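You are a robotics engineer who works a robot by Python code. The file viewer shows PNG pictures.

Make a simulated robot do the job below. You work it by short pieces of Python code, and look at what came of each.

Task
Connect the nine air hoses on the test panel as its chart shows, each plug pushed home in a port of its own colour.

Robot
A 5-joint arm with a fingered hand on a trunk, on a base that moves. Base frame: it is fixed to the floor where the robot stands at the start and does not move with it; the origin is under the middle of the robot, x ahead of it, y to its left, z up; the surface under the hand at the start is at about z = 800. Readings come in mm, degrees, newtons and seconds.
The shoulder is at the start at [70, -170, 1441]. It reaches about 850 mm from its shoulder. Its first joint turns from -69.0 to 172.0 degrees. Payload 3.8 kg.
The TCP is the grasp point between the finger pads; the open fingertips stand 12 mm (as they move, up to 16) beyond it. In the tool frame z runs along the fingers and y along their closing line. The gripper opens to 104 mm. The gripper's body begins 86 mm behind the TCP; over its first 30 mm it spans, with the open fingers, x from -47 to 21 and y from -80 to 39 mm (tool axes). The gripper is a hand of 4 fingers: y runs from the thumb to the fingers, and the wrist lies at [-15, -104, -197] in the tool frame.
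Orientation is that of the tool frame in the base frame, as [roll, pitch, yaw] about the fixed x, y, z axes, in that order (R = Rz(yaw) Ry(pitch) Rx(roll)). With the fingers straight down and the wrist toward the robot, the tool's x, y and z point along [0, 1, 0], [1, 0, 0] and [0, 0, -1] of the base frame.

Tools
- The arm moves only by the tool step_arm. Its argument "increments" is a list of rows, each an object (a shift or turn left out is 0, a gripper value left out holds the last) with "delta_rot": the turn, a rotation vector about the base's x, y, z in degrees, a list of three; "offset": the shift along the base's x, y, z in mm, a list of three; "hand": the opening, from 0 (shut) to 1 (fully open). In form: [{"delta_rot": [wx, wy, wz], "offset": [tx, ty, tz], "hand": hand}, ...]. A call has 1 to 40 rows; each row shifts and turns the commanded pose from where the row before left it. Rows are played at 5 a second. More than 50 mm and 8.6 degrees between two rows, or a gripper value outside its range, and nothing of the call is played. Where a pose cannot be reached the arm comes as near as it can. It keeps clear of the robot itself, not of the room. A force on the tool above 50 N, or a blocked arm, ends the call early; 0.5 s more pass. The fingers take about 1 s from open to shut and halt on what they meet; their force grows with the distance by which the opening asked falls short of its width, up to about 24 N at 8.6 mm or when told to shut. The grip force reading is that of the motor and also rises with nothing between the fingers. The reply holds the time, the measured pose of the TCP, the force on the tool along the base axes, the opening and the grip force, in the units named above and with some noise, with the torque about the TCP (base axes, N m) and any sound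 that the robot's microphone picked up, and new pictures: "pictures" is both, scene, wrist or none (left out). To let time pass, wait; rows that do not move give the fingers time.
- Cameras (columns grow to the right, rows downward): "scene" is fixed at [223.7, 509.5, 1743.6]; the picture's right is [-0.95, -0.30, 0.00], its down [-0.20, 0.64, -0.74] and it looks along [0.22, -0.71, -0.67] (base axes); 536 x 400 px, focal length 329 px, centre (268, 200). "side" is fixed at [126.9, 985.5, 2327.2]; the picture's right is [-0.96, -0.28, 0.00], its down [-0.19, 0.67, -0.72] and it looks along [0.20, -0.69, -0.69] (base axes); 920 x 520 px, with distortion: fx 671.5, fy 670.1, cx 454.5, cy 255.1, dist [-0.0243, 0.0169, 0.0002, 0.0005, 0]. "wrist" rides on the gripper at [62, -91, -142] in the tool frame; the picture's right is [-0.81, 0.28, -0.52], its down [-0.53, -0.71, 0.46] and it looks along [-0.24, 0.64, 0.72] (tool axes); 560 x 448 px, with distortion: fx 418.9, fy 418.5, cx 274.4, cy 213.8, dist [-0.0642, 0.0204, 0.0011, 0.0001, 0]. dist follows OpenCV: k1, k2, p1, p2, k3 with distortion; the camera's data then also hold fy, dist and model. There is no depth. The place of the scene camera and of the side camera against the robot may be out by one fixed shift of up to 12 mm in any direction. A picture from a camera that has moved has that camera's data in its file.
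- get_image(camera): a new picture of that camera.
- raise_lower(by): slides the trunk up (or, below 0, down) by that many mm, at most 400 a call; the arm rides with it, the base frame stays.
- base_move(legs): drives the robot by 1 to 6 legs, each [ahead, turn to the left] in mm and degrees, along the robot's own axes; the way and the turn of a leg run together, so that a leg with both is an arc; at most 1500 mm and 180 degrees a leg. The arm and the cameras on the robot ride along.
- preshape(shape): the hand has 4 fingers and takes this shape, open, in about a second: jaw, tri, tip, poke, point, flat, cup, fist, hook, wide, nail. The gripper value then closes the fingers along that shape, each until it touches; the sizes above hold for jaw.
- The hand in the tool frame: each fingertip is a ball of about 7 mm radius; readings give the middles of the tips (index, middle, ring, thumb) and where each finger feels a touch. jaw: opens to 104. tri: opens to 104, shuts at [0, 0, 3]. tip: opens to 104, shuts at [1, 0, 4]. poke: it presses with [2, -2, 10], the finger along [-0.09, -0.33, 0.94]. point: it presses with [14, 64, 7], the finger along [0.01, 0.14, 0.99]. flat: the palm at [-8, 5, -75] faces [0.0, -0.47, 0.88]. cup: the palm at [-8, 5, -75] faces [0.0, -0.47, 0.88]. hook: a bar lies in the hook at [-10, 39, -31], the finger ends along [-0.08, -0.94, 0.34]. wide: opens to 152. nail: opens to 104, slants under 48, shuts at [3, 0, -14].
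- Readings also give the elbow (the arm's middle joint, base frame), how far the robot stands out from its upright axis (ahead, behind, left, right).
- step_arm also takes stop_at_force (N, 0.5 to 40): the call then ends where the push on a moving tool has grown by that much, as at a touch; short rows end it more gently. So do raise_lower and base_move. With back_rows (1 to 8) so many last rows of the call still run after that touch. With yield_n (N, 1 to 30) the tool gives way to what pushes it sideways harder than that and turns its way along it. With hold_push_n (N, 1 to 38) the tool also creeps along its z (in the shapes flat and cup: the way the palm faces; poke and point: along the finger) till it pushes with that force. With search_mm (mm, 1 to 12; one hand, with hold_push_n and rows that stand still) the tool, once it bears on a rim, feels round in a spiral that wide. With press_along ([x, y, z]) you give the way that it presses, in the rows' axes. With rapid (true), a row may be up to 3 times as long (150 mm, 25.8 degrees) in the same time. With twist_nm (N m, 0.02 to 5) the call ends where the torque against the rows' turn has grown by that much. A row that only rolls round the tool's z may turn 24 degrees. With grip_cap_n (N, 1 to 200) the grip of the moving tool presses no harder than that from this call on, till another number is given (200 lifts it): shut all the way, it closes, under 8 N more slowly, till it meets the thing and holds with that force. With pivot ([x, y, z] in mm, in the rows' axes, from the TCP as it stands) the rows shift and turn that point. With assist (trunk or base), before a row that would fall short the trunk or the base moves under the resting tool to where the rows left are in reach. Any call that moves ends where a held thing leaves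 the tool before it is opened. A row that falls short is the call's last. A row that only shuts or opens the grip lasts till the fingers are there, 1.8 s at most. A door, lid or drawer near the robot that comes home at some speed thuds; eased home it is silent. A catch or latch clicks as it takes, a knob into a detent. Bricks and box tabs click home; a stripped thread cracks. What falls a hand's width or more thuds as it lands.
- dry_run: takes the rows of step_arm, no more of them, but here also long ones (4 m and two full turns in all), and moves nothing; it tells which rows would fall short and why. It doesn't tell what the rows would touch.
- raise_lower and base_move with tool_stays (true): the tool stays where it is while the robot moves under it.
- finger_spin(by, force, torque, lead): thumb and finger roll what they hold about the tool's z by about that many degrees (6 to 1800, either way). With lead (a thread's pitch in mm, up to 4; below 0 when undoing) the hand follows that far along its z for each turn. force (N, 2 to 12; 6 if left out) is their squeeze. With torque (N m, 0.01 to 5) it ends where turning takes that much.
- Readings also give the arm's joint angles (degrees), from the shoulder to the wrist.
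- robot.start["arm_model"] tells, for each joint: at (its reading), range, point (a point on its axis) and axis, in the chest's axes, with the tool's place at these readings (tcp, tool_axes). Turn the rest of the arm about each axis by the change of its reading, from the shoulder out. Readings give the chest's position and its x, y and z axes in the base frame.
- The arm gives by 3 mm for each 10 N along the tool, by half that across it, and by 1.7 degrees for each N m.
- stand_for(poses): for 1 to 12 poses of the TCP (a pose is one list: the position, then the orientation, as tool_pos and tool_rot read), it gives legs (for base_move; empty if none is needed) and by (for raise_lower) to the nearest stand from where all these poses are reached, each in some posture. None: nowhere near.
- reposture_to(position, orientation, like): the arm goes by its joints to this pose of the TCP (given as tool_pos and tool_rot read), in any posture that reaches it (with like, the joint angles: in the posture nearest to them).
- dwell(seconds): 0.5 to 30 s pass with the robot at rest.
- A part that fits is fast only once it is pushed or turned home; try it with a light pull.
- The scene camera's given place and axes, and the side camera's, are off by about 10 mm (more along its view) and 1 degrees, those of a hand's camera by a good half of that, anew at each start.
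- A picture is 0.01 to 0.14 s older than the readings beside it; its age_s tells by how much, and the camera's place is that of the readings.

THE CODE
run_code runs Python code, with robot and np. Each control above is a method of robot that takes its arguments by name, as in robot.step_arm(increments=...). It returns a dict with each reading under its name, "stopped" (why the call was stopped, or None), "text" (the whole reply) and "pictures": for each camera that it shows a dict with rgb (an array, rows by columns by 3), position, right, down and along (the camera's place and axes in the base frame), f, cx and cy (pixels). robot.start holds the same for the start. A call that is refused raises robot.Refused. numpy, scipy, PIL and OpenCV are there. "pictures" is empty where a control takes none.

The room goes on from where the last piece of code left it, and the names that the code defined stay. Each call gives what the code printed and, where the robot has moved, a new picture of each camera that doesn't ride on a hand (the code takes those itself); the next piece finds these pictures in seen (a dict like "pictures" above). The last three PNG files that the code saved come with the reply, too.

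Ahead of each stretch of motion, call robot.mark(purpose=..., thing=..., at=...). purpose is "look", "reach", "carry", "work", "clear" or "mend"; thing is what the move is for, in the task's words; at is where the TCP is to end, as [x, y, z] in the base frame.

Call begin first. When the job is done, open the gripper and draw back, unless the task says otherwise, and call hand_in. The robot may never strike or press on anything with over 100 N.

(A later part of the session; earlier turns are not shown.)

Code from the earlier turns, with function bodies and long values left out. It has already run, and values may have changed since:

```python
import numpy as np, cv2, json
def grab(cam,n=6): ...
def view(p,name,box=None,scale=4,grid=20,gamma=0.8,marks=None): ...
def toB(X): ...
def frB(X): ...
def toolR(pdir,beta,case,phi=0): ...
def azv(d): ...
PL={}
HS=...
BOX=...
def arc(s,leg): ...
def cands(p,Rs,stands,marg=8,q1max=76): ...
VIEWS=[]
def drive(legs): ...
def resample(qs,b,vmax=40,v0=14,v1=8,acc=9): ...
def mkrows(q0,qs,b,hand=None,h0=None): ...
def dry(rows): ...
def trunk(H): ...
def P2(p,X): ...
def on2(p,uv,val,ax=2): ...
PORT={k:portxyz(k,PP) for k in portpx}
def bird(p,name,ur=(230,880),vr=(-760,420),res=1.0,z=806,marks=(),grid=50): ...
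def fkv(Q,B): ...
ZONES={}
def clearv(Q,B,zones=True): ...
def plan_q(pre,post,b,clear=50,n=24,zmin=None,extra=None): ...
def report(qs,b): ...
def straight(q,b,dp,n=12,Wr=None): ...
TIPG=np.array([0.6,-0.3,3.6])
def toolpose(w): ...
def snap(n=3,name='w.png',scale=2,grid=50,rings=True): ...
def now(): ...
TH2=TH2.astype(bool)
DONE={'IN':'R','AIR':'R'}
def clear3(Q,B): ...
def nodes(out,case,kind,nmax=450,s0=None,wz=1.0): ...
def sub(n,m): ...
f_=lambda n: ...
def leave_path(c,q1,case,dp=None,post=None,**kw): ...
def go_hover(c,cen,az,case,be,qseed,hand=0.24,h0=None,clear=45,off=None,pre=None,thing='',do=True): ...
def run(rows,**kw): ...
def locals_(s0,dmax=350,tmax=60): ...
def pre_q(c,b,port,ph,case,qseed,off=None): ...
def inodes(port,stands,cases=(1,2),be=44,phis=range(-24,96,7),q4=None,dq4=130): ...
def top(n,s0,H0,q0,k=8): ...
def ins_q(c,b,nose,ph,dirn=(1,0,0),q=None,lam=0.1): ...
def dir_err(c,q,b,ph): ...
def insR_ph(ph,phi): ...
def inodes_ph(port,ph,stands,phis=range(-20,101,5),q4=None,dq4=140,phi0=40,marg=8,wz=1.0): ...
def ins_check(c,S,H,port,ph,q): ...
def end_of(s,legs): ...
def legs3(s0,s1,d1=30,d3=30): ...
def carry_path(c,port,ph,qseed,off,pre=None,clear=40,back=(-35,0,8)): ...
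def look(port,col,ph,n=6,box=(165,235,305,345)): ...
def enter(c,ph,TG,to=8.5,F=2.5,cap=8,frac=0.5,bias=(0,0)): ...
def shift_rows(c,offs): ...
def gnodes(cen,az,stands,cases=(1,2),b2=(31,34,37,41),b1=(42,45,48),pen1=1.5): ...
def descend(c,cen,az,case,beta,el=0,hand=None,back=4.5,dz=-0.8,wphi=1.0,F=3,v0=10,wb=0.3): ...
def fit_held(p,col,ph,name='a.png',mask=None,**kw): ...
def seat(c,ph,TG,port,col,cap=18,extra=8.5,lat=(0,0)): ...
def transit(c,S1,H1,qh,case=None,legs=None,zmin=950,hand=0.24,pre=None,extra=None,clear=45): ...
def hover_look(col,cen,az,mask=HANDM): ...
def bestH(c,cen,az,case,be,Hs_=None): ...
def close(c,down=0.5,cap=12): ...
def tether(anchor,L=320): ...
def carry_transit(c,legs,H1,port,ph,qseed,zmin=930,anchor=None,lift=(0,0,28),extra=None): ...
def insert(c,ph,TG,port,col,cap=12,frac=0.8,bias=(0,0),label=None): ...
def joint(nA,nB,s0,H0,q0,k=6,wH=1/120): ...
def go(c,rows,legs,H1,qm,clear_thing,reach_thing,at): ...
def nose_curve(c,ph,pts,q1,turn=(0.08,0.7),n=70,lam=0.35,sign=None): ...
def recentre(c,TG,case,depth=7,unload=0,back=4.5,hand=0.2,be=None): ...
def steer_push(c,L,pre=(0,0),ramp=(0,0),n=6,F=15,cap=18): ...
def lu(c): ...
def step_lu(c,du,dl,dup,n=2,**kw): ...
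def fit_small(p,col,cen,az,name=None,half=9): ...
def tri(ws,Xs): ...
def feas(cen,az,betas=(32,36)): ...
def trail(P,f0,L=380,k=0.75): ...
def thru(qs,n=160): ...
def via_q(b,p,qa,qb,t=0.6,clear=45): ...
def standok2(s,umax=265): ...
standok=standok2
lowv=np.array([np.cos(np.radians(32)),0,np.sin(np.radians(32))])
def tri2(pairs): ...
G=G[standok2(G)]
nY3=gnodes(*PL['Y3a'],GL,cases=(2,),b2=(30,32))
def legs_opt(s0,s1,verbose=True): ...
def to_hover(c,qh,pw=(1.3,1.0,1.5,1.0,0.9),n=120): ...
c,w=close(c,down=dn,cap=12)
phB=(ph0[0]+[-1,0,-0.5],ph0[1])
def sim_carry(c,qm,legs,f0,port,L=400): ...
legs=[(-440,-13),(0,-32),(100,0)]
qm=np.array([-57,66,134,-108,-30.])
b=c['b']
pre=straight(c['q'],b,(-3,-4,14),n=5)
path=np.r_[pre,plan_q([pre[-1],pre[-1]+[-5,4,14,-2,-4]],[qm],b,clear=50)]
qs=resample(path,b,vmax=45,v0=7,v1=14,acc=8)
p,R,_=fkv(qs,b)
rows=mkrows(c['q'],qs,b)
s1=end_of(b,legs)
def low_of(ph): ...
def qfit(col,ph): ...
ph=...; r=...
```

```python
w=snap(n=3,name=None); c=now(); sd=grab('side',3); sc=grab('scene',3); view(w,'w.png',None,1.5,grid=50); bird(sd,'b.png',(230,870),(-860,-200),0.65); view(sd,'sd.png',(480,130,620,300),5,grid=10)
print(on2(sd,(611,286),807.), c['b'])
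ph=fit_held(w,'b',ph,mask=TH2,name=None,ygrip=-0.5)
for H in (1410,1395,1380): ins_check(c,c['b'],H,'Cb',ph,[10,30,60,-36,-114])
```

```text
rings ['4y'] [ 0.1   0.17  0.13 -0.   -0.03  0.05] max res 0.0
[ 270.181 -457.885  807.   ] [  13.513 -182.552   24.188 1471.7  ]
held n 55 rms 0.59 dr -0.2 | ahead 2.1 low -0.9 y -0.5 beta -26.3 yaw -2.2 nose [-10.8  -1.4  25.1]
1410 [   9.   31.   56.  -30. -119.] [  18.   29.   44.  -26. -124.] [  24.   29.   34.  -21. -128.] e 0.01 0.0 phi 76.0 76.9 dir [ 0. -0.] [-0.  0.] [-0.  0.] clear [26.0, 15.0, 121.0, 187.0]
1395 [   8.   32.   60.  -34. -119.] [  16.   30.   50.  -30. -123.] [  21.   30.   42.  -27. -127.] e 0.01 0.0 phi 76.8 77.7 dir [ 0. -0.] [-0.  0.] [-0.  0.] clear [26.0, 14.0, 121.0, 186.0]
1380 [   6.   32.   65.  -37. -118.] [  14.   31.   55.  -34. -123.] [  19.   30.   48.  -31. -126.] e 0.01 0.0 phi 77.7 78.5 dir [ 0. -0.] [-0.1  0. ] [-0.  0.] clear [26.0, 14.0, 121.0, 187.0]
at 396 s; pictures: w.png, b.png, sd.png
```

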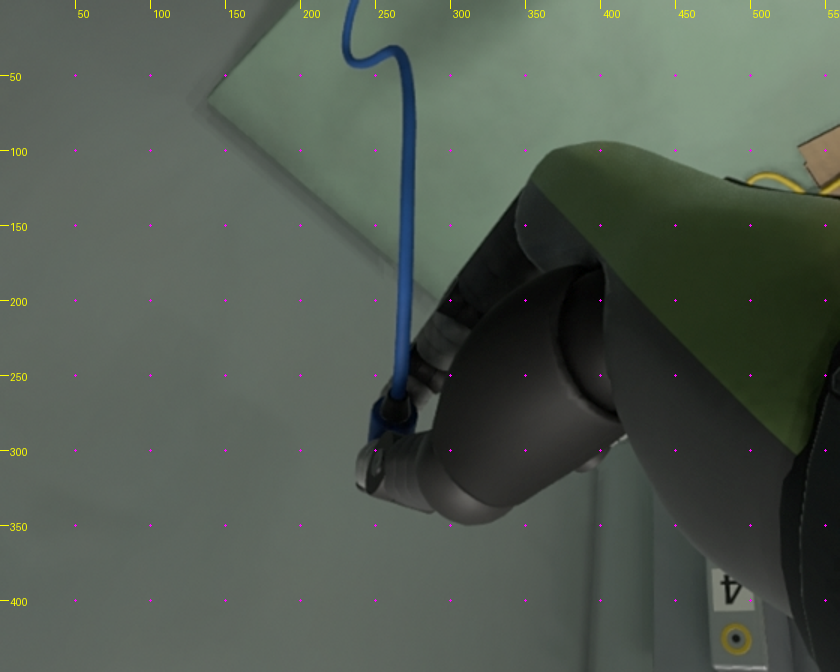

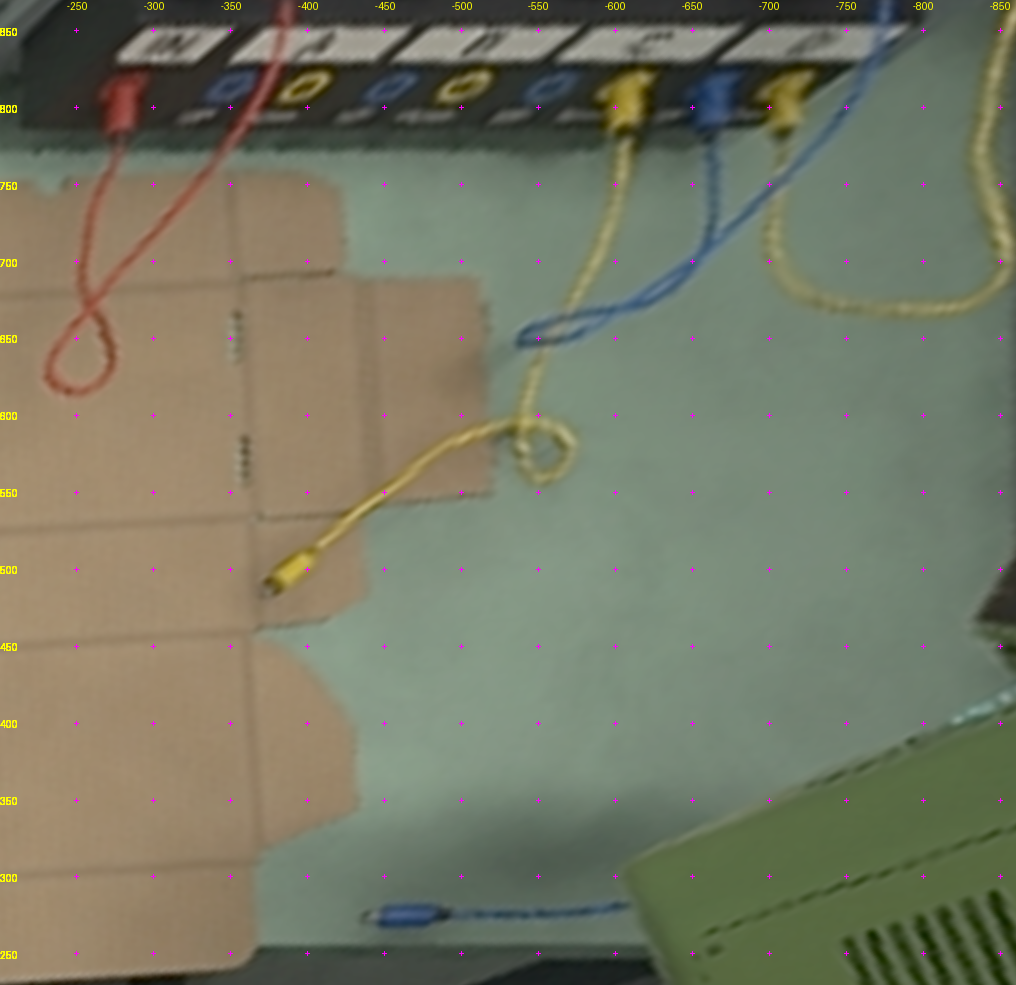

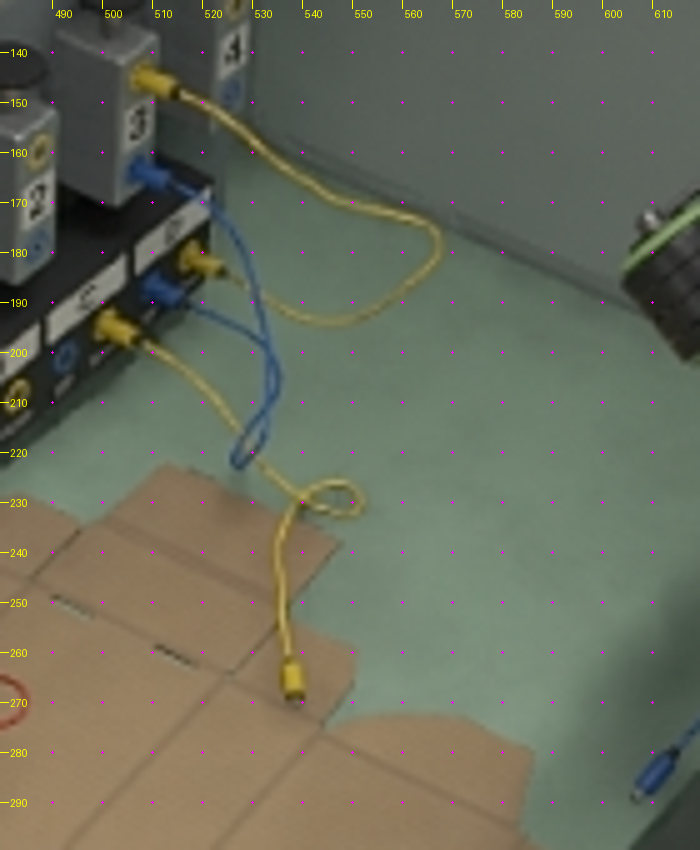

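```python
ZONES['3y2']=([590,-700,900],[690,-575,1045]); b=c['b']; H1=1395; dz=b[3]-H1; b1=np.r_[b[:3],H1]
q0,e=ins_q(c,b1,PORT['Cb'],ph,q=[16,30,50,-30,-123]); q1,e=ins_q(c,b1,PORT['Cb']+[-42,16,3],ph,q=q0,lam=0.3); q1a,e=ins_q(c,b1,PORT['Cb']+[-95,42,22],ph,q=q1,lam=0.3)
print(q1.round(),q1a.round(),clearv(q1,b1)[0],clear3(q1,b1))
path=plan_q([c['q']],[q1a,q1],b,clear=50); qs=resample(path,b,vmax=42,v0=10,v1=6,acc=8); report(qs,b); p,R,_=fkv(qs,b)
T,a_=trail(np.r_[p,[PORT['Cb']-[30,0,0]]],[275,-465],L=400); print(T[-1].round(),a_)
for i in range(0,len(qs),3): print(qs[i].round(),p[i].round(),'nose',(R[i]@ph[1]).round(1),'low',(R[i]@lowv).round(1))
rows=mkrows(c['q'],qs,b); print(dry(rows))
```

```text
[   5.   31.   66.  -37. -117.] [  -7.   32.   86.  -45. -109.] [-4.41] (array([39.258]), array([17.781]), array([145.192]), array([181.249]))
rows 16 env [187 189 194 176 142 111  84  63  54  57  50  55  56  54  50  47] self 176.0
  path [[340, -603, 1120], [374, -592, 1100], [430, -567, 1067], [491, -535, 1032], [555, -506, 1002], [624, -481, 976], [674, -472, 960], [695, -475, 953]] [ 698. -476.  952.]
[ 406. -474.] 179.71104586025197
[ -54.   64.  133. -107.  -33.] [ 340. -603. 1120.] nose [ 0.7 -0.7  0.1] low [-0.7 -0.7 -0.1]
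[-44.  59. 127. -97. -46.] [ 399. -582. 1085.] nose [ 0.7 -0.7  0. ] low [-0.6 -0.8 -0.1]
[-29.  48. 114. -79. -67.] [ 491. -535. 1032.] nose [ 0.9 -0.5 -0.1] low [-0.4 -0.9 -0.3]
[-14.  38.  97. -59. -91.] [ 589. -493.  989.] nose [ 1.  -0.2 -0.1] low [-0.2 -0.9 -0.3]
[  -0.   32.   75.  -42. -112.] [ 674. -472.  960.] nose [ 1. -0. -0.] low [ 0.1 -1.  -0.3]
[   5.   31.   66.  -37. -117.] [ 698. -476.  952.] nose [ 1.  0. -0.] low [ 0.1 -1.  -0.3]
every row is in reach
at 396 s; pictures: scene, side
```

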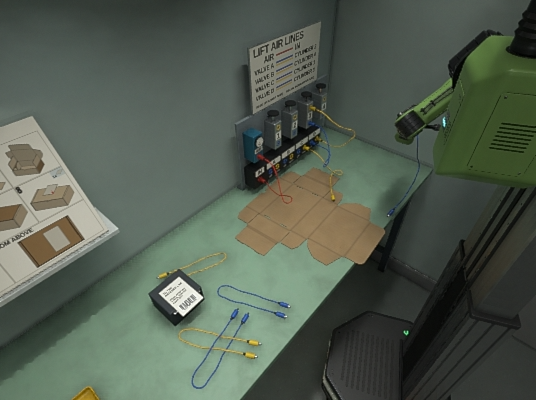

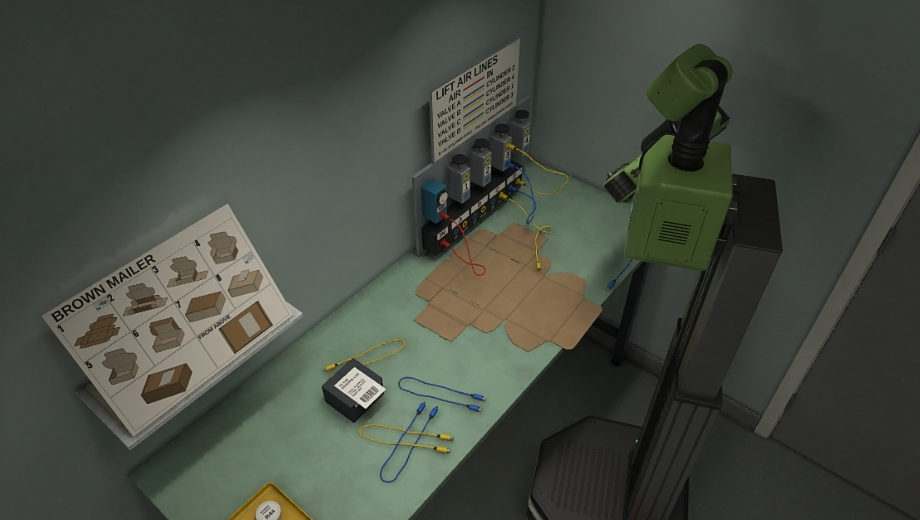

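```python
r=run(rows); assert r['stopped'] is None
r=trunk(H1)
c,w,ph,TG=look('Cb','b',ph,n=3); view(w,'w.png',None,1.5,grid=50)
```

```text
t 399.6 stopped: None | p [ 699.9 -477.2  950.6] q [   4.7   31.1   66.4  -36.6 -117. ] b [  16.4 -182.6   24.2 1470.6] | F [ 0.7  0.3 -0.6] w 5.5 g 5.1 | fk err [-0.4 -0.8  0.1] [0.1 0.  0.1]
    {'touch': [[1.4, 7.8, 4.1], None, None, [-0.5, -7.3, 4.6]], "joints allow a turn about the tool's z of": [0.0, 0.0]}
t 401.1 stopped: None | p [ 700.2 -475.3  875.5] q [   5.1   30.9   65.5  -36.1 -117.3] b [  15.7 -182.4   24.2 1397.3] | F [ 0.3  0.7 -0.7] w 6.5 g 5.5 | fk err [-0.2  0.9  0.7] [-0.1 -0.  -0. ]
    {'touch': [[1.6, 6.7, 4.2], None, None, [-0.1, -6.5, 3.2]]}
rings ['Bb', 'By', 'Cb', 'Cy', 'Db'] [ 1.39 -0.17 -0.5   0.15  0.   -0.07] max res 0.1
held n 64 rms 0.68 dr -0.2 | ahead 3.9 low -0.5 y 0.6 beta -26.8 yaw -2.1 nose [-11.5  -0.4  26.8]
TG [-0.  0.  0.] nose-port [-37.8  16.8   2.4] dir [ 0.7 -0.2] rear [-73.   16.4   2.5]
at 401 s; pictures: scene, side, a.png, w.png
```

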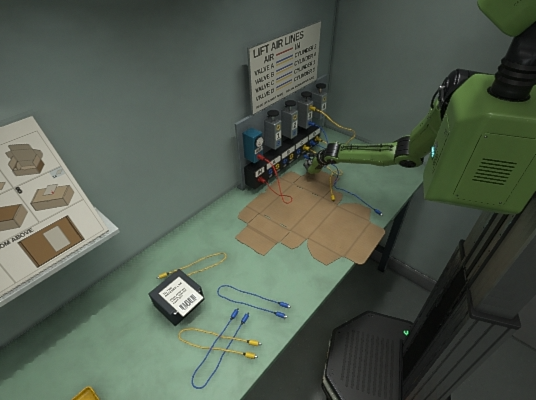

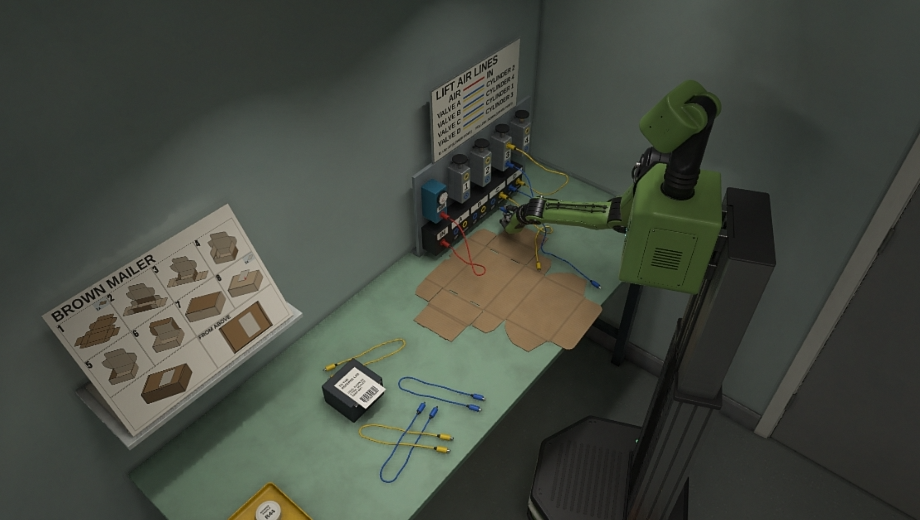

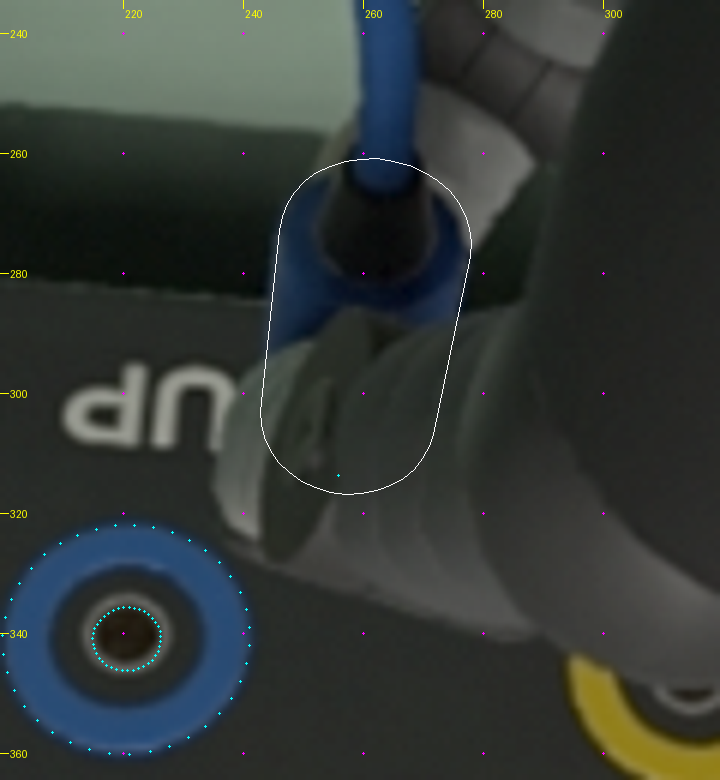

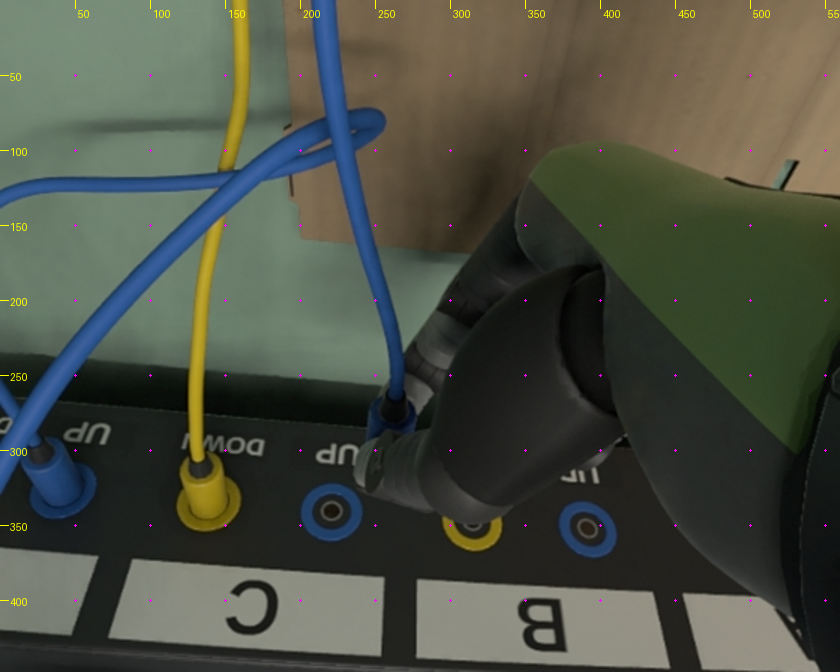

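```python
def enter(c,ph,TG,to=8.5,F=2.5,cap=8,frac=0.5,bias=(0,0)):
    n0=c['pt']+c['Rt']@ph[0]; a0=c['Rt']@ph[1]; dirn=a0*(1-frac)+np.array([1,0,0])*frac; d0=n0[0]-TG[0]; T=TG+[0,*bias]
    if d0<-12:
        n=int(np.ceil((-2.5-d0)/5)); ds=list(np.linspace(d0,-2.5,n+1)[1:]); ts=[min(1,(d-d0)/(-6-d0)) for d in ds]; ts=[t*(2-t)*0.5+t*0.5 for t in ts]
    elif d0<-2.5: ds=[d0+(-2.5-d0)*0.5,-2.5]; ts=[0.6,1]
    else: ds=[-2,-2]; ts=[0.3,1]
    ds+=list(np.arange(ds[-1]+1.6,to+0.8,1.6)); ts+=[1]*20; q=c['q']; qs=[]
    for d,t in zip(ds,ts):
        p=n0*(1-t)+T*t; p[0]=T[0]+d; q,e=ins_q(c,c['b'],p,ph,a0*(1-t)+dirn*t,q,lam=0.3); qs.append(q)
    print('end q',q.round(),'dir',dir_err(c,q,c['b'],ph))
    return run(mkrows(c['q'],qs,c['b']),stop_at_force=F,grip_cap_n=cap)
ph=fit_held(w,'b',ph,mask=TH2,name=None,ygrip=-0.1)
c,w,ph,TG,ok=insert(c,ph,TG,'Cb','b',cap=12,label='blue plug into valve C UP'); print(ok)
```

```text
held n 65 rms 0.7 dr -0.2 | ahead 3.0 low -0.6 y -0.1 beta -26.8 yaw -2.1 nose [-11.2  -1.   25.9]
end q [  18.   30.   46.  -28. -124.] dir [ 0.2 -0. ]
t 404.4 stopped: stopped in row 14: the force on the tool changed by as much as was asked; the commanded pose now lies on the row's line, as far along as the tool got | p [ 741.8 -492.   871.2] q [  16.    30.    48.8  -29.5 -123.2] b [  15.9 -182.5   24.2 1397.3] | F [-0.9  0.5 -0.8] w 6.5 g 7.7 | fk err [-0.2 -0.7  0.1] [-0.   0.1 -0.2]
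    {'touch': [[-0.1, 8.4, 5.9], None, None, [-0.2, -6.0, 2.9]], "joints allow a turn about the tool's z of": [0.0, 0.0], 'stopped in row 14': "the force on the tool changed by as much as was asked; the commanded pose now lies on the row's line, as far along as the tool got"}
rings ['By', 'Cy', 'Db'] [ 0.76  0.07 -0.12  0.12 -0.02 -0.05] max res 0.1
held n 65 rms 0.68 dr -0.2 | ahead 2.0 low -0.2 y 0.5 beta -25.1 yaw -2.0 nose [-9.8 -0.3 25.5]
TG [-0. -0. -0.] nose-port [ 1.  -0.5 -1.7] dir [-1.7 -0.6] rear [-34.2   0.5  -1.3]
NOT IN
False
at 404 s; pictures: scene, side, a.png
```

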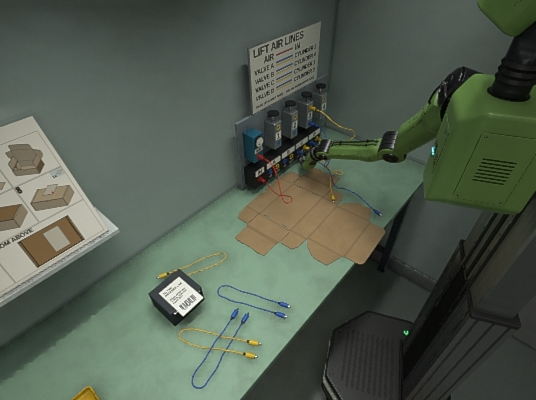

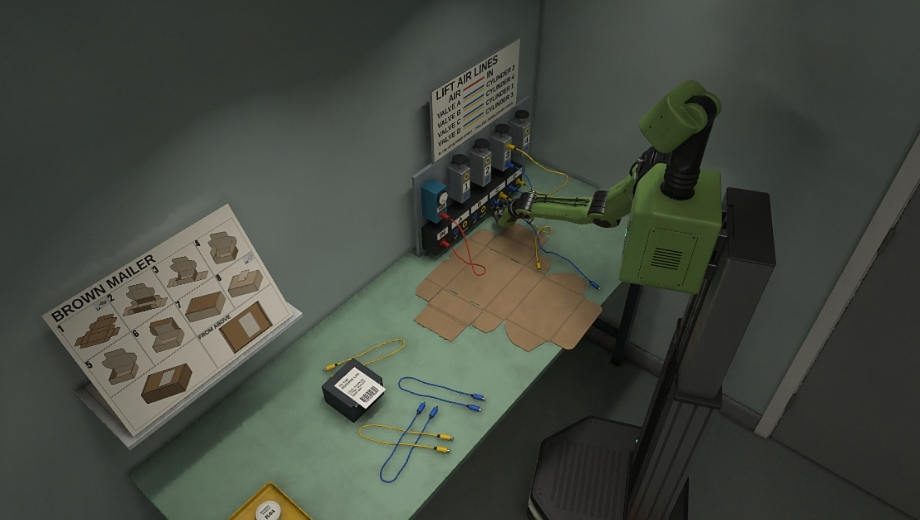

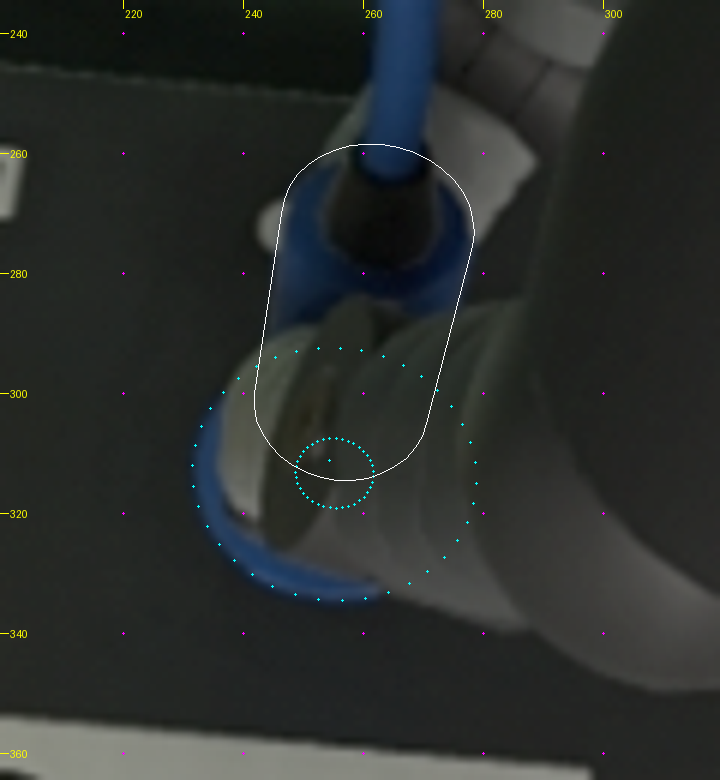

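```python
rows=shift_rows(c,[(0.0,0.3,1.2),(1.5,0.3,1.3),(3.0,0.3,1.3),(4.5,0.3,1.3),(6,0.3,1.3)])
r=run(rows+[{},{}],stop_at_force=6,grip_cap_n=14); print(toB(r.get('mean force',r['ft_force'])).round(1))
c,w,ph,TG=look('Cb','b',ph,n=3)
```

```text
t 405.9 stopped: None | p [ 744.2 -492.8  871.9] q [  17.1   29.9   47.4  -29.4 -123.7] b [  14.2 -183.3   24.2 1397. ] | F [-7.   0.8 -1.8] w 6.0 g 14.3 | fk err [0.7 0.2 0.8] [-0.  -0.   0.1]
    {'mean force': [-4.72, 2.69, -1.69], 'touch': [[0.9, 7.4, 5.1], None, None, [1.0, -6.2, 2.3]], "joints allow a turn about the tool's z of": [0.0, 0.0]}
[-5.4  0.6 -1.7]
rings ['Cy', 'Db'] [ 1.    0.56  0.06  0.11 -0.03  0.03] max res 0.2
held n 65 rms 0.66 dr -0.1 | ahead 2.8 low -0.4 y 0.6 beta -26.9 yaw -1.5 nose [-10.9  -0.   25.8]
TG [-0.  0.  0.] nose-port [ 4.1  0.1 -1.1] dir [ 0.1 -0.9] rear [-31.1   0.1  -0.6]
at 406 s; pictures: scene, side, a.png
```

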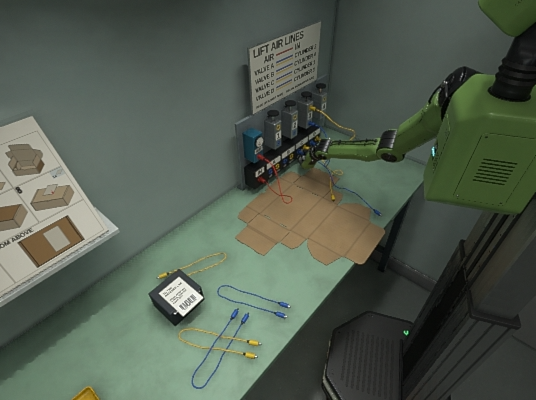

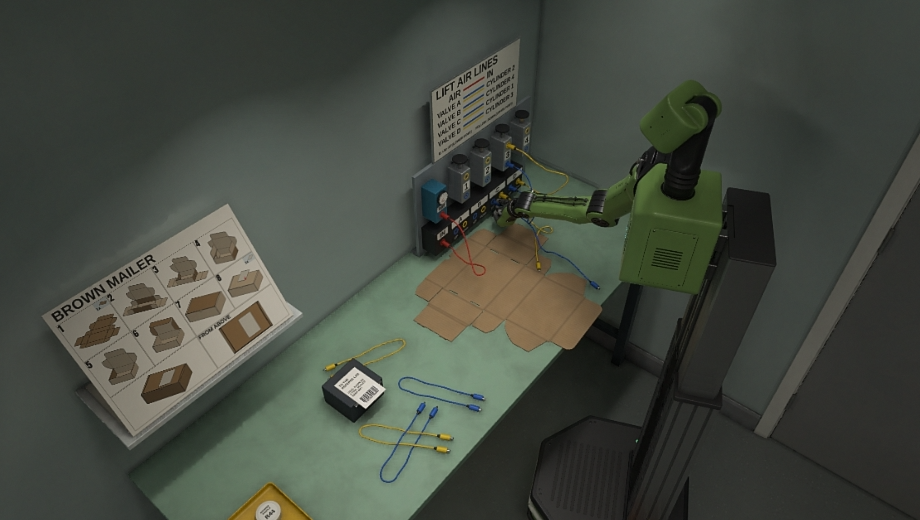

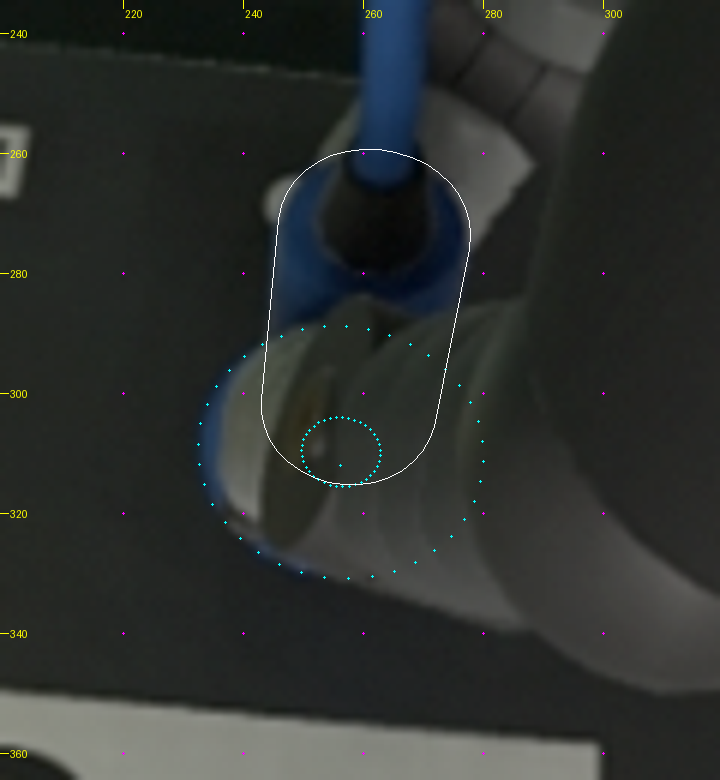

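```python
c,w,ph,ok=seat(c,ph,TG,'Cb','b',extra=6.0,lat=(0.2,-0.6)); print(ok)
```

```text
t 407.8 stopped: None | p [ 750.8 -492.   870.7] q [  20.4   29.4   42.1  -27.4 -125.4] b [  12.8 -181.8   24.2 1397.4] | F [-16.5   2.2   2.1] w 6.3 g 18.4 | fk err [0.2 0.2 2.3] [ 0.1 -0.2 -0. ]
    {'touch': [[0.8, 6.6, 4.1], None, None, [0.9, -6.8, 2.8]], "joints allow a turn about the tool's z of": [0.0, 0.0], 'heard': 'snap'}
rings ['Cy', 'Db'] [ 1.65  0.11  1.21  0.04 -0.11  0.01] max res 0.1
held n 64 rms 0.72 dr 0.0 | ahead 1.4 low -0.1 y 0.6 beta -26.9 yaw -2.0 nose [-10.   -0.2  24.7]
SNAP nose [10.3 -0.2 -2.1]
t 409.0 stopped: None | p [ 749.2 -492.   871.3] q [  17.8   29.9   46.4  -28.6 -124. ] b [  17.1 -182.7   24.2 1397.9] | F [ 4.  -1.4 -2. ] w 6.2 g 17.9 | fk err [-1.   0.1 -2.3] [ 0.1  0.2 -0. ]
    {'mean force': [2.38, -3.09, -3.19], 'touch': [[0.4, 6.9, 3.5], None, None, [-0.3, -6.4, 3.1]], "joints allow a turn about the tool's z of": [0.0, 0.0]}
rings ['Cy', 'Db'] [ 0.43  0.26 -0.52  0.06  0.02  0.02] max res 0.1
held n 58 rms 0.79 dr -0.1 | ahead 3.6 low -0.2 y 0.7 beta -23.7 yaw -1.8 nose [-9.9 -0.1 27.2]
PULL [ 3.4 -1.9 -3.2] nose [10.1 -0.9 -1.5]
True
at 409 s; pictures: scene, side
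```

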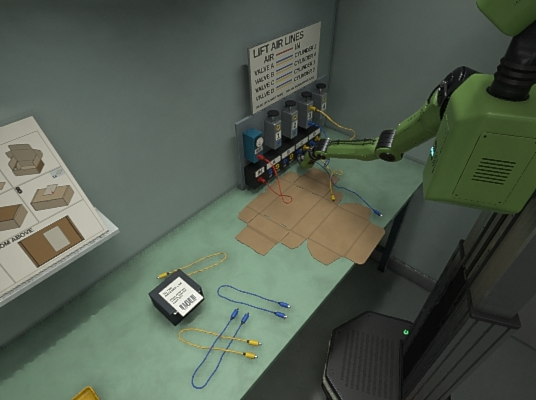

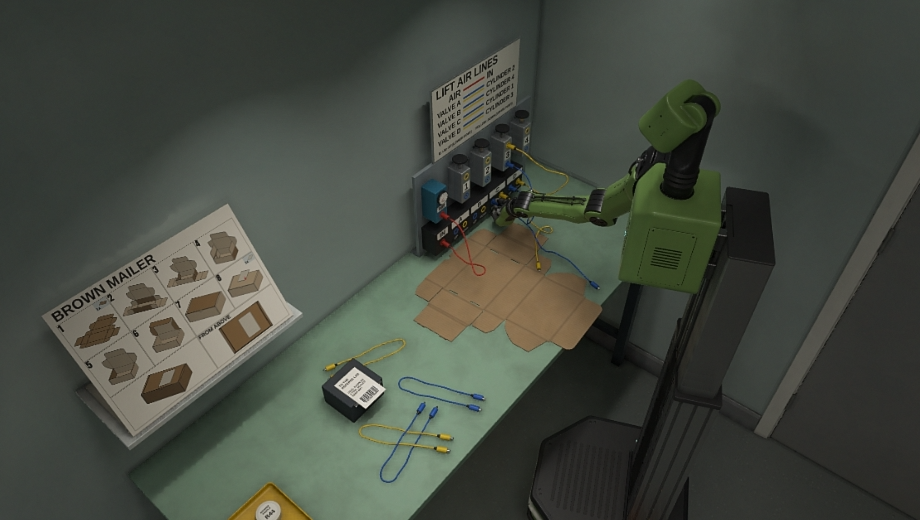

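```python
DONE['Cb']='B1'; ZONES['Cb1']=([660,-502,835],[768,-484,880])
sd=grab('side',4); bird(sd,'b.png',(230,870),(-700,450),1.0)
g=on2(sd,(594,284.5),807.); cB,aB=fit_small(sd,'b',g,180.); PL['B1f']=(cB,aB)
cY,aY=fit_small(sd,'y',np.array([497,-390,809.5]),128.); PL['Y1f']=(cY,aY)
cen,az=fit_small(sd,'y',*PL['Y3a'])
js=top(nY3,c['b'],c['b'][3],c['q'],k=6)
for j in js[:5]: legs_opt(c['b'],nY3['S'][j])
```

```text
small fit [ 315.6 -429.1  166. ] 5.057
small fit [ 500.5 -388.7  130.7] 4.073
small fit [ 327.7  279.9 -151.5] 6.941
0 6.77 case 2 [125. 450.  65.] 1476.0 [ -23.   11.   64. -107.   99.] x 30 cs 0.35 cl 15.0 534.0 null [-0.05  0.04 -0.04 -0.4  -0.28  0.87] legs [ 62.  75. 597. -34.]
1 7.18 case 2 [150. 475.  65.] 1468.0 [ -28.   10.   69. -106.  100.] x 30 cs 0.36 cl 15.0 535.0 null [-0.06  0.04 -0.03 -0.36 -0.3   0.88] legs [-23.  67. 697. -26.]
3 7.39 case 2 [100. 525.  60.] 1476.0 [ -25.   16.   61. -101.   94.] x 30 cs 0.39 cl 15.0 535.0 null [-0.04  0.04 -0.06 -0.52 -0.21  0.83] legs [ 20.  83. 716. -48.]
7 7.6 case 2 [150. 550.  60.] 1444.0 [ -37.   14.   76. -104.   97.] x 30 cs 0.42 cl 15.0 534.0 null [-0.06  0.04 -0.04 -0.43 -0.27  0.86] legs [ -5.  75. 764. -39.]
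6 7.72 case 2 [125. 525.  60.] 1452.0 [ -31.   15.   72. -106.   96.] x 30 cs 0.41 cl 15.0 534.0 null [-0.05  0.04 -0.05 -0.47 -0.25  0.85] legs [-76.  75. 798. -39.]
4 7.76 case 2 [150. 575.  60.] 1468.0 [-34.  14.  66. -97.  96.] x 30 cs 0.4 cl 15.0 534.0 null [-0.05  0.04 -0.05 -0.45 -0.26  0.85] legs [-21.  75. 804. -39.]
[125. 450.  65.] 1134 [[25.0, 50.0], [254.0, 20.0], [373.0, -29.0]]
[150. 475.  65.] 1141 [[25.0, 50.0], [287.0, 16.0], [368.0, -25.0]]
[100. 525.  60.] 1263 [[100.0, 60.0], [391.0, 16.0], [250.0, -40.0]]
[150. 550.  60.] 1245 [[100.0, 60.0], [394.0, 8.0], [273.0, -32.0]]
[125. 525.  60.] 1239 [[100.0, 60.0], [377.0, 12.0], [263.0, -36.0]]
at 409 s; pictures: b.png
```

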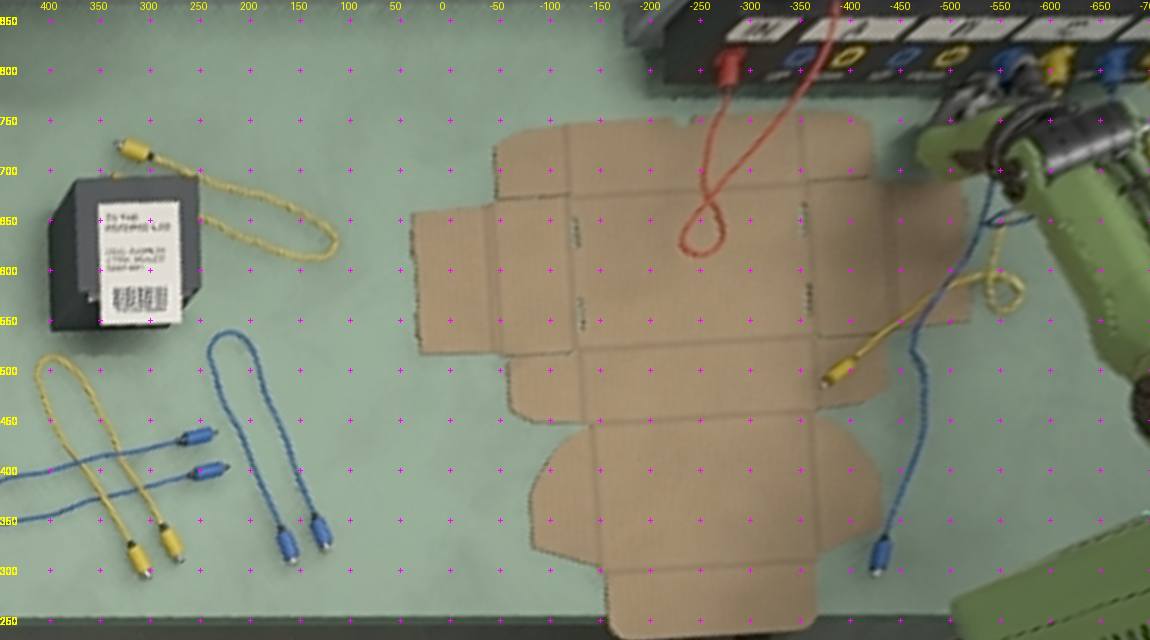

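```python
for i,v in enumerate(VIEWS):
    if 'tp' not in v: continue
    try:
        px=P2(v,np.array([705,325,807.]))
        X=np.array([705,325,807.]); pt,Rt=toolpose(v); cam=pt+Rt@np.array([62,-91,-142.]); ok=(X-cam)@(Rt@np.array([-0.24,0.64,0.72]))>0
        if ok and -20<px[0]<580 and -20<px[1]<470: print(i,v['r']['time_s'],px.round(),cam.round())
    except Exception as e: print(i,e); break
sc=grab('scene',4); view(sd,'sd.png',(310,325,420,430),8,grid=10); view(sc,'sc.png',(140,240,240,330),8,grid=10)
```

```text
73 228.8 [  2. 200.] [ 331. -622. 1023.]
91 271.7 [84. 19.] [485. 225. 945.]
126 389.5 [565.  73.] [ 489.  111. 1201.]
at 409 s; pictures: sd.png, sc.png
```

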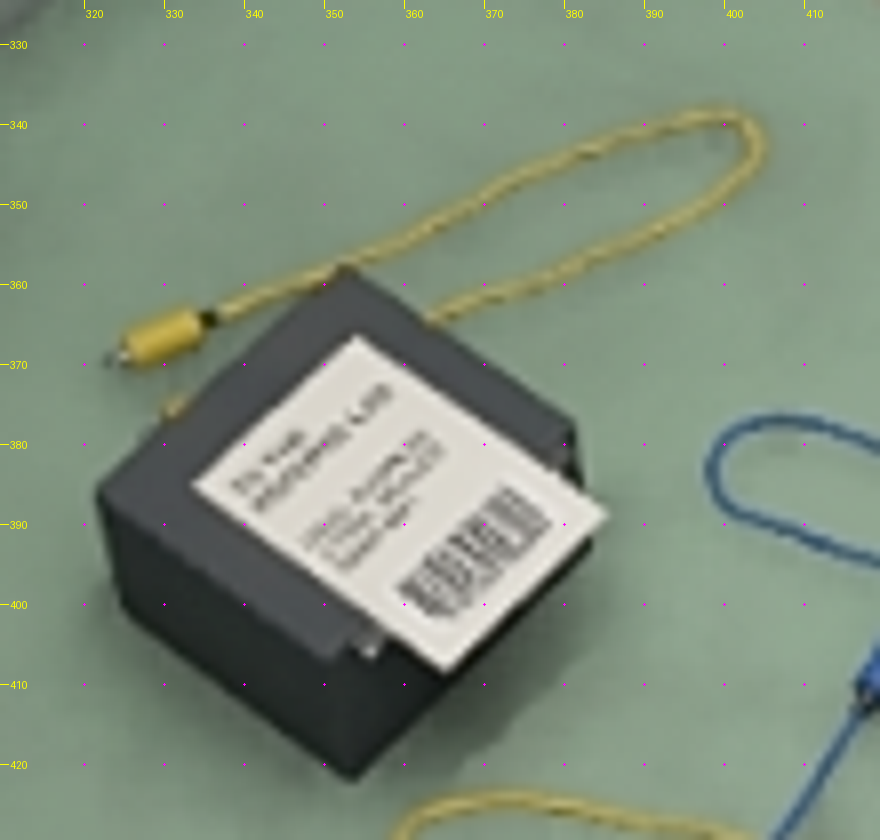

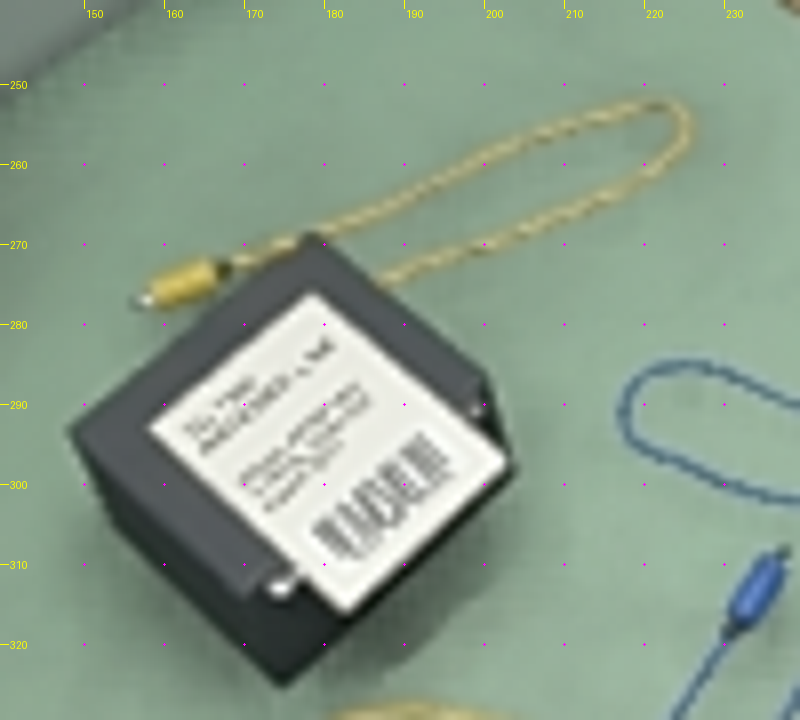

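```python
bl=on2(sd,(324.5,400),800.); print('back left',bl.round(),'front left',on2(sd,(353.5,422),800.).round())
for z_ in (850,860,868,875): print(z_,on2(sd,(321.5,386),z_).round(),on2(sd,(352.5,357.7),z_).round(),on2(sd,(385.3,389),z_).round())
print('Y2b bit',on2(sd,(331,375),813.).round(),'strand',on2(sd,(363,364.5),802.).round(),on2(VIEWS[91],(63,72),802.).round(),on2(VIEWS[91],(109,65),805.).round(),on2(VIEWS[91],(158,28),800.).round())
cen,az=fit_small(sd,'y',*PL['Y2a'])
```

```text
back left [653. 398. 800.] front left [543. 396. 800.]
850 [662. 392. 850.] [666. 273. 850.] [524. 290. 850.]
860 [655. 396. 860.] [660. 278. 860.] [518. 295. 860.]
868 [650. 399. 868.] [654. 282. 868.] [514. 298. 868.]
875 [646. 401. 875.] [650. 285. 875.] [510. 301. 875.]
Y2b bit [692. 336. 813.] strand [656. 249. 802.] [678. 292. 802.] [719. 299. 805.] [819. 344. 800.]
small fit [718.8 315.8  68.8] 6.209
at 409 s; pictures: none, as the robot has not moved
```

```python
BOX['printer']=([541,279,800],[657,399,866]); BOX['label']=([512,293,850],[545,385,868])
cen=np.array([719.3,316.5,807.]); az=68.8
Gm=G[(G[:,1]>-200)&(G[:,1]<300)&(G[:,2]>=35)]
out=[]
for be in (60,70,80,90,100):
    R=toolR(azv(az),be,1); p=cen+[0,0,2.5]-R@TIPG; cst,Hb,Qb,_=cands(p,[(R,0)],Gm); ok=np.where(np.isfinite(cst))[0]
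    if len(ok):
        cl=clear3(Qb[ok],np.c_[Gm[ok],Hb[ok]]); h=np.array(HS,float); C=p+h[:,:3]@R.T; bx=np.array(BOX['printer'],float); d=np.maximum(bx[0]-C,C-bx[1]); print(be,len(ok),'printer gap',(np.linalg.norm(np.maximum(d,0),axis=1)-h[:,3]).min().round(1),'H',Hb[ok].min(),Hb[ok].max())
        out+=[(Gm[j],Hb[j],Qb[j],be,cst[j]) for j in ok]
nP=nodes(out,1,'grasp'); print(None if nP is None else len(nP['S']))
for tgt,a_ in (([640,110,807],20),([600,120,807],20),([620,100,807],0)):
    nR=gnodes(tgt,a_,Gm,cases=(2,),b2=(30,32)); print(tgt,a_,len(nR['S']))
    if nP is not None: joint(nP,nR,c['b'],c['b'][3],c['q'],k=4)
```

```text
60 924 printer gap -2.6 H 1124.0 1428.0
70 860 printer gap 4.0 H 1124.0 1460.0
80 648 printer gap 9.1 H 1124.0 1476.0
90 455 printer gap 12.6 H 1124.0 1476.0
100 311 printer gap 15.0 H 1124.0 1476.0
996
[640, 110, 807] 20 1184
10.63 [50. 25. 65.] legs [-123.   50.  318.   -9.] | G 1188.0 [ 17.  36.  90. -86.  89.] 70 1.1 [ 0.04 -0.1   0.04  0.5   0.73  0.46] | I 1436.0 [-21.  33.  54.  31. -35.] 32 1.5 hz 152.0
10.63 [25. 25. 65.] legs [-193.   50.  373.   -9.] | G 1204.0 [ 19.  36.  83. -80.  88.] 70 1.1 [ 0.03 -0.1   0.04  0.51  0.73  0.47] | I 1412.0 [-22.  37.  57.  29. -31.] 32 1.7 hz 152.0
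10.64 [  0. -25.  70.] legs [-197.   42.  318.    4.] | G 1204.0 [ 25.  38.  70. -75.  88.] 70 1.1 [ 0.01 -0.1   0.04  0.53  0.7   0.48] | I 1420.0 [-16.  36.  48.  30. -30.] 32 1.9 hz 152.0
10.74 [100. 125.  60.] legs [ 10.  67. 314. -31.] | G 1212.0 [  7.  36. 104. -96.  85.] 80 0.8 [ 0.05 -0.1   0.05  0.58  0.74  0.34] | I 1444.0 [-29.  32.  54.  40. -38.] 32 2.0 hz 152.0
[600, 120, 807] 20 1210
10.29 [100. 125.  60.] legs [ 10.  67. 314. -31.] | G 1212.0 [  7.  36. 104. -96.  85.] 80 0.8 [ 0.05 -0.1   0.05  0.58  0.74  0.34] | I 1460.0 [-30.  27.  55.  40. -43.] 32 1.5 hz 182.0
10.39 [ 75. 125.  60.] legs [  5.  75. 315. -39.] | G 1236.0 [  9.  36.  96. -89.  84.] 80 0.7 [ 0.04 -0.1   0.05  0.58  0.74  0.34] | I 1452.0 [-29.  30.  54.  39. -41.] 32 1.7 hz 182.0
10.42 [50. 25. 65.] legs [-123.   50.  318.   -9.] | G 1188.0 [ 17.  36.  90. -86.  89.] 70 1.1 [ 0.04 -0.1   0.04  0.5   0.73  0.46] | I 1460.0 [-20.  27.  53.  32. -41.] 32 1.1 hz 182.0
10.48 [25. 25. 65.] legs [-193.   50.  373.   -9.] | G 1204.0 [ 19.  36.  83. -80.  88.] 70 1.1 [ 0.03 -0.1   0.04  0.51  0.73  0.47] | I 1444.0 [-20.  30.  54.  30. -38.] 32 1.2 hz 182.0
[620, 100, 807] 0 685
11.87 [ 50. 200.  45.] legs [-192.   92.  589.  -71.] | G 1228.0 [ 11.  28.  96. -76.  75.] 70 1.1 [ 0.03 -0.09  0.04  0.56  0.65  0.52] | I 1444.0 [-21.  30.  56.  29. -38.] 32 1.1 hz 221.0
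11.98 [100. 275.  40.] legs [-118.   92.  614.  -76.] | G 1276.0 [ -1.  28. 102. -69.  77.] 70 1.1 [ 0.04 -0.08  0.04  0.52  0.7   0.49] | I 1436.0 [-28.  32.  59.  35. -38.] 32 1.7 hz 221.0
11.98 [ 50. 250.  40.] legs [-223.  100.  687.  -84.] | G 1268.0 [  9.  26.  91. -68.  72.] 70 1.1 [ 0.03 -0.08  0.04  0.58  0.63  0.53] | I 1404.0 [-26.  35.  64.  28. -36.] 30 1.5 hz 223.0
12.03 [100. 250.  40.] legs [-76.  92. 547. -76.] | G 1220.0 [  4.  27. 109. -80.  74.] 70 1.2 [ 0.04 -0.09  0.04  0.56  0.64  0.52] | I 1436.0 [-27.  30.  60.  33. -42.] 30 1.3 hz 223.0
at 409 s; pictures: none, as the robot has not moved
```

```python
nP80=sub(nP,nP['x']>=80)
for tgt,a_ in (([610,130,807],25),([600,150,807],10),([640,170,807],30),([580,100,807],-10)):
    nR=gnodes(tgt,a_,Gm,cases=(2,),b2=(30,32)); print(tgt,a_,len(nR['S']))
    joint(nP80,nR,c['b'],c['b'][3],c['q'],k=4,wH=1/50)
```

```text
[610, 130, 807] 25 1280
12.35 [50. 75. 65.] legs [-121.   58.  367.  -18.] | G 1244.0 [ 14.  37.  85. -86.  85.] 80 0.7 [ 0.03 -0.1   0.05  0.58  0.74  0.34] | I 1428.0 [-28.  34.  58.  35. -36.] 32 2.0 hz 169.0
12.37 [ 0. 25. 70.] legs [-213.   50.  382.   -4.] | G 1252.0 [ 23.  38.  65. -76.  83.] 80 0.7 [-0.   -0.1   0.05  0.64  0.67  0.37] | I 1420.0 [-23.  37.  51.  35. -31.] 32 2.4 hz 169.0
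12.37 [75. 75. 65.] legs [  8.  67. 259. -26.] | G 1228.0 [ 11.  37.  93. -91.  86.] 80 0.7 [ 0.04 -0.1   0.05  0.57  0.75  0.34] | I 1444.0 [-28.  31.  57.  36. -39.] 32 1.7 hz 169.0
12.38 [ 25. 225.  60.] legs [-130.   83.  534.  -48.] | G 1396.0 [  4.  36.  62. -52.  87.] 80 0.7 [ 0.03 -0.06  0.06  0.46  0.85  0.26] | I 1396.0 [-33.  42.  45.  55. -31.] 32 4.8 hz 169.0
[600, 150, 807] 10 866
11.99 [  0. 275.  50.] legs [-205.  100.  678.  -74.] | G 1372.0 [ 12.  33.  60. -51.  74.] 80 0.5 [ 0.02 -0.07  0.05  0.6   0.71  0.37] | I 1404.0 [-27.  40.  53.  40. -30.] 32 3.0 hz 239.0
12.24 [ 25. 275.  50.] legs [-242.   92.  705.  -66.] | G 1364.0 [  6.  33.  70. -56.  77.] 80 0.5 [ 0.02 -0.07  0.05  0.57  0.75  0.35] | I 1420.0 [-28.  37.  52.  41. -33.] 32 2.8 hz 239.0
12.36 [ 50. 275.  50.] legs [-118.   92.  594.  -66.] | G 1348.0 [  1.  34.  80. -62.  80.] 80 0.5 [ 0.03 -0.07  0.06  0.54  0.78  0.33] | I 1436.0 [-28.  34.  50.  43. -36.] 32 2.6 hz 239.0
12.52 [  0. 225.  55.] legs [-208.   92.  613.  -61.] | G 1356.0 [ 11.  34.  63. -56.  78.] 80 0.5 [ 0.02 -0.07  0.06  0.57  0.74  0.35] | I 1436.0 [-22.  35.  45.  41. -33.] 32 2.9 hz 239.0
[640, 170, 807] 30 1189
10.88 [ 50. -25.  75.] legs [  4.  58. 158.  -8.] | G 1236.0 [ 20.  39.  74. -85.  89.] 80 0.7 [ 0.02 -0.11  0.04  0.59  0.73  0.34] | I 1412.0 [-22.  36.  58.  28. -32.] 32 1.6 hz 179.0
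10.98 [ 75. -25.  75.] legs [  4.  42. 165.   9.] | G 1220.0 [ 18.  39.  82. -92.  90.] 80 0.7 [ 0.03 -0.11  0.04  0.57  0.75  0.33] | I 1428.0 [-22.  33.  57.  28. -35.] 32 1.3 hz 179.0
11.11 [ 25. -25.  75.] legs [-108.   42.  247.    9.] | G 1236.0 [ 23.  40.  67. -81.  86.] 80 0.6 [ 0.   -0.11  0.04  0.62  0.69  0.36] | I 1396.0 [-22.  40.  57.  28. -28.] 32 2.0 hz 179.0
11.2 [25. 25. 70.] legs [-149.   50.  334.   -4.] | G 1252.0 [ 19.  38.  72. -80.  85.] 80 0.7 [ 0.01 -0.1   0.05  0.6   0.72  0.35] | I 1380.0 [-25.  41.  62.  30. -30.] 30 2.2 hz 177.0
[580, 100, 807] -10 349
24.75 [-125.  250.   45.] legs [-2395.  -100.  2202.   121.] | G 1212.0 [ 47.  32.  37. -57.  51.] 80 1.1 [-0.08 -0.09  0.03  0.82  0.16  0.54] | I 1372.0 [-13.  42.  53.  20. -23.] 32 1.4 hz 280.0
25.5 [-100.  225.   45.] legs [-2285.  -100.  2124.   121.] | G 1172.0 [ 43.  31.  55. -71.  54.] 80 0.7 [-0.04 -0.09  0.02  0.8   0.27  0.53] | I 1412.0 [ -9.  36.  47.  23. -30.] 32 1.3 hz 280.0
25.53 [-100.  250.   45.] legs [-2437.  -100.  2275.   121.] | G 1252.0 [ 40.  31.  43. -56.  55.] 80 0.8 [-0.04 -0.09  0.04  0.79  0.32  0.52] | I 1412.0 [ -9.  37.  43.  27. -28.] 32 2.1 hz 280.0
26.56 [-75. 250.  45.] legs [-2479.  -100.  2348.   121.] | G 1268.0 [ 33.  30.  52. -59.  59.] 80 0.6 [-0.02 -0.09  0.04  0.76  0.42  0.5 ] | I 1436.0 [ -9.  34.  38.  31. -31.] 32 2.8 hz 280.0
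at 409 s; pictures: none, as the robot has not moved
```

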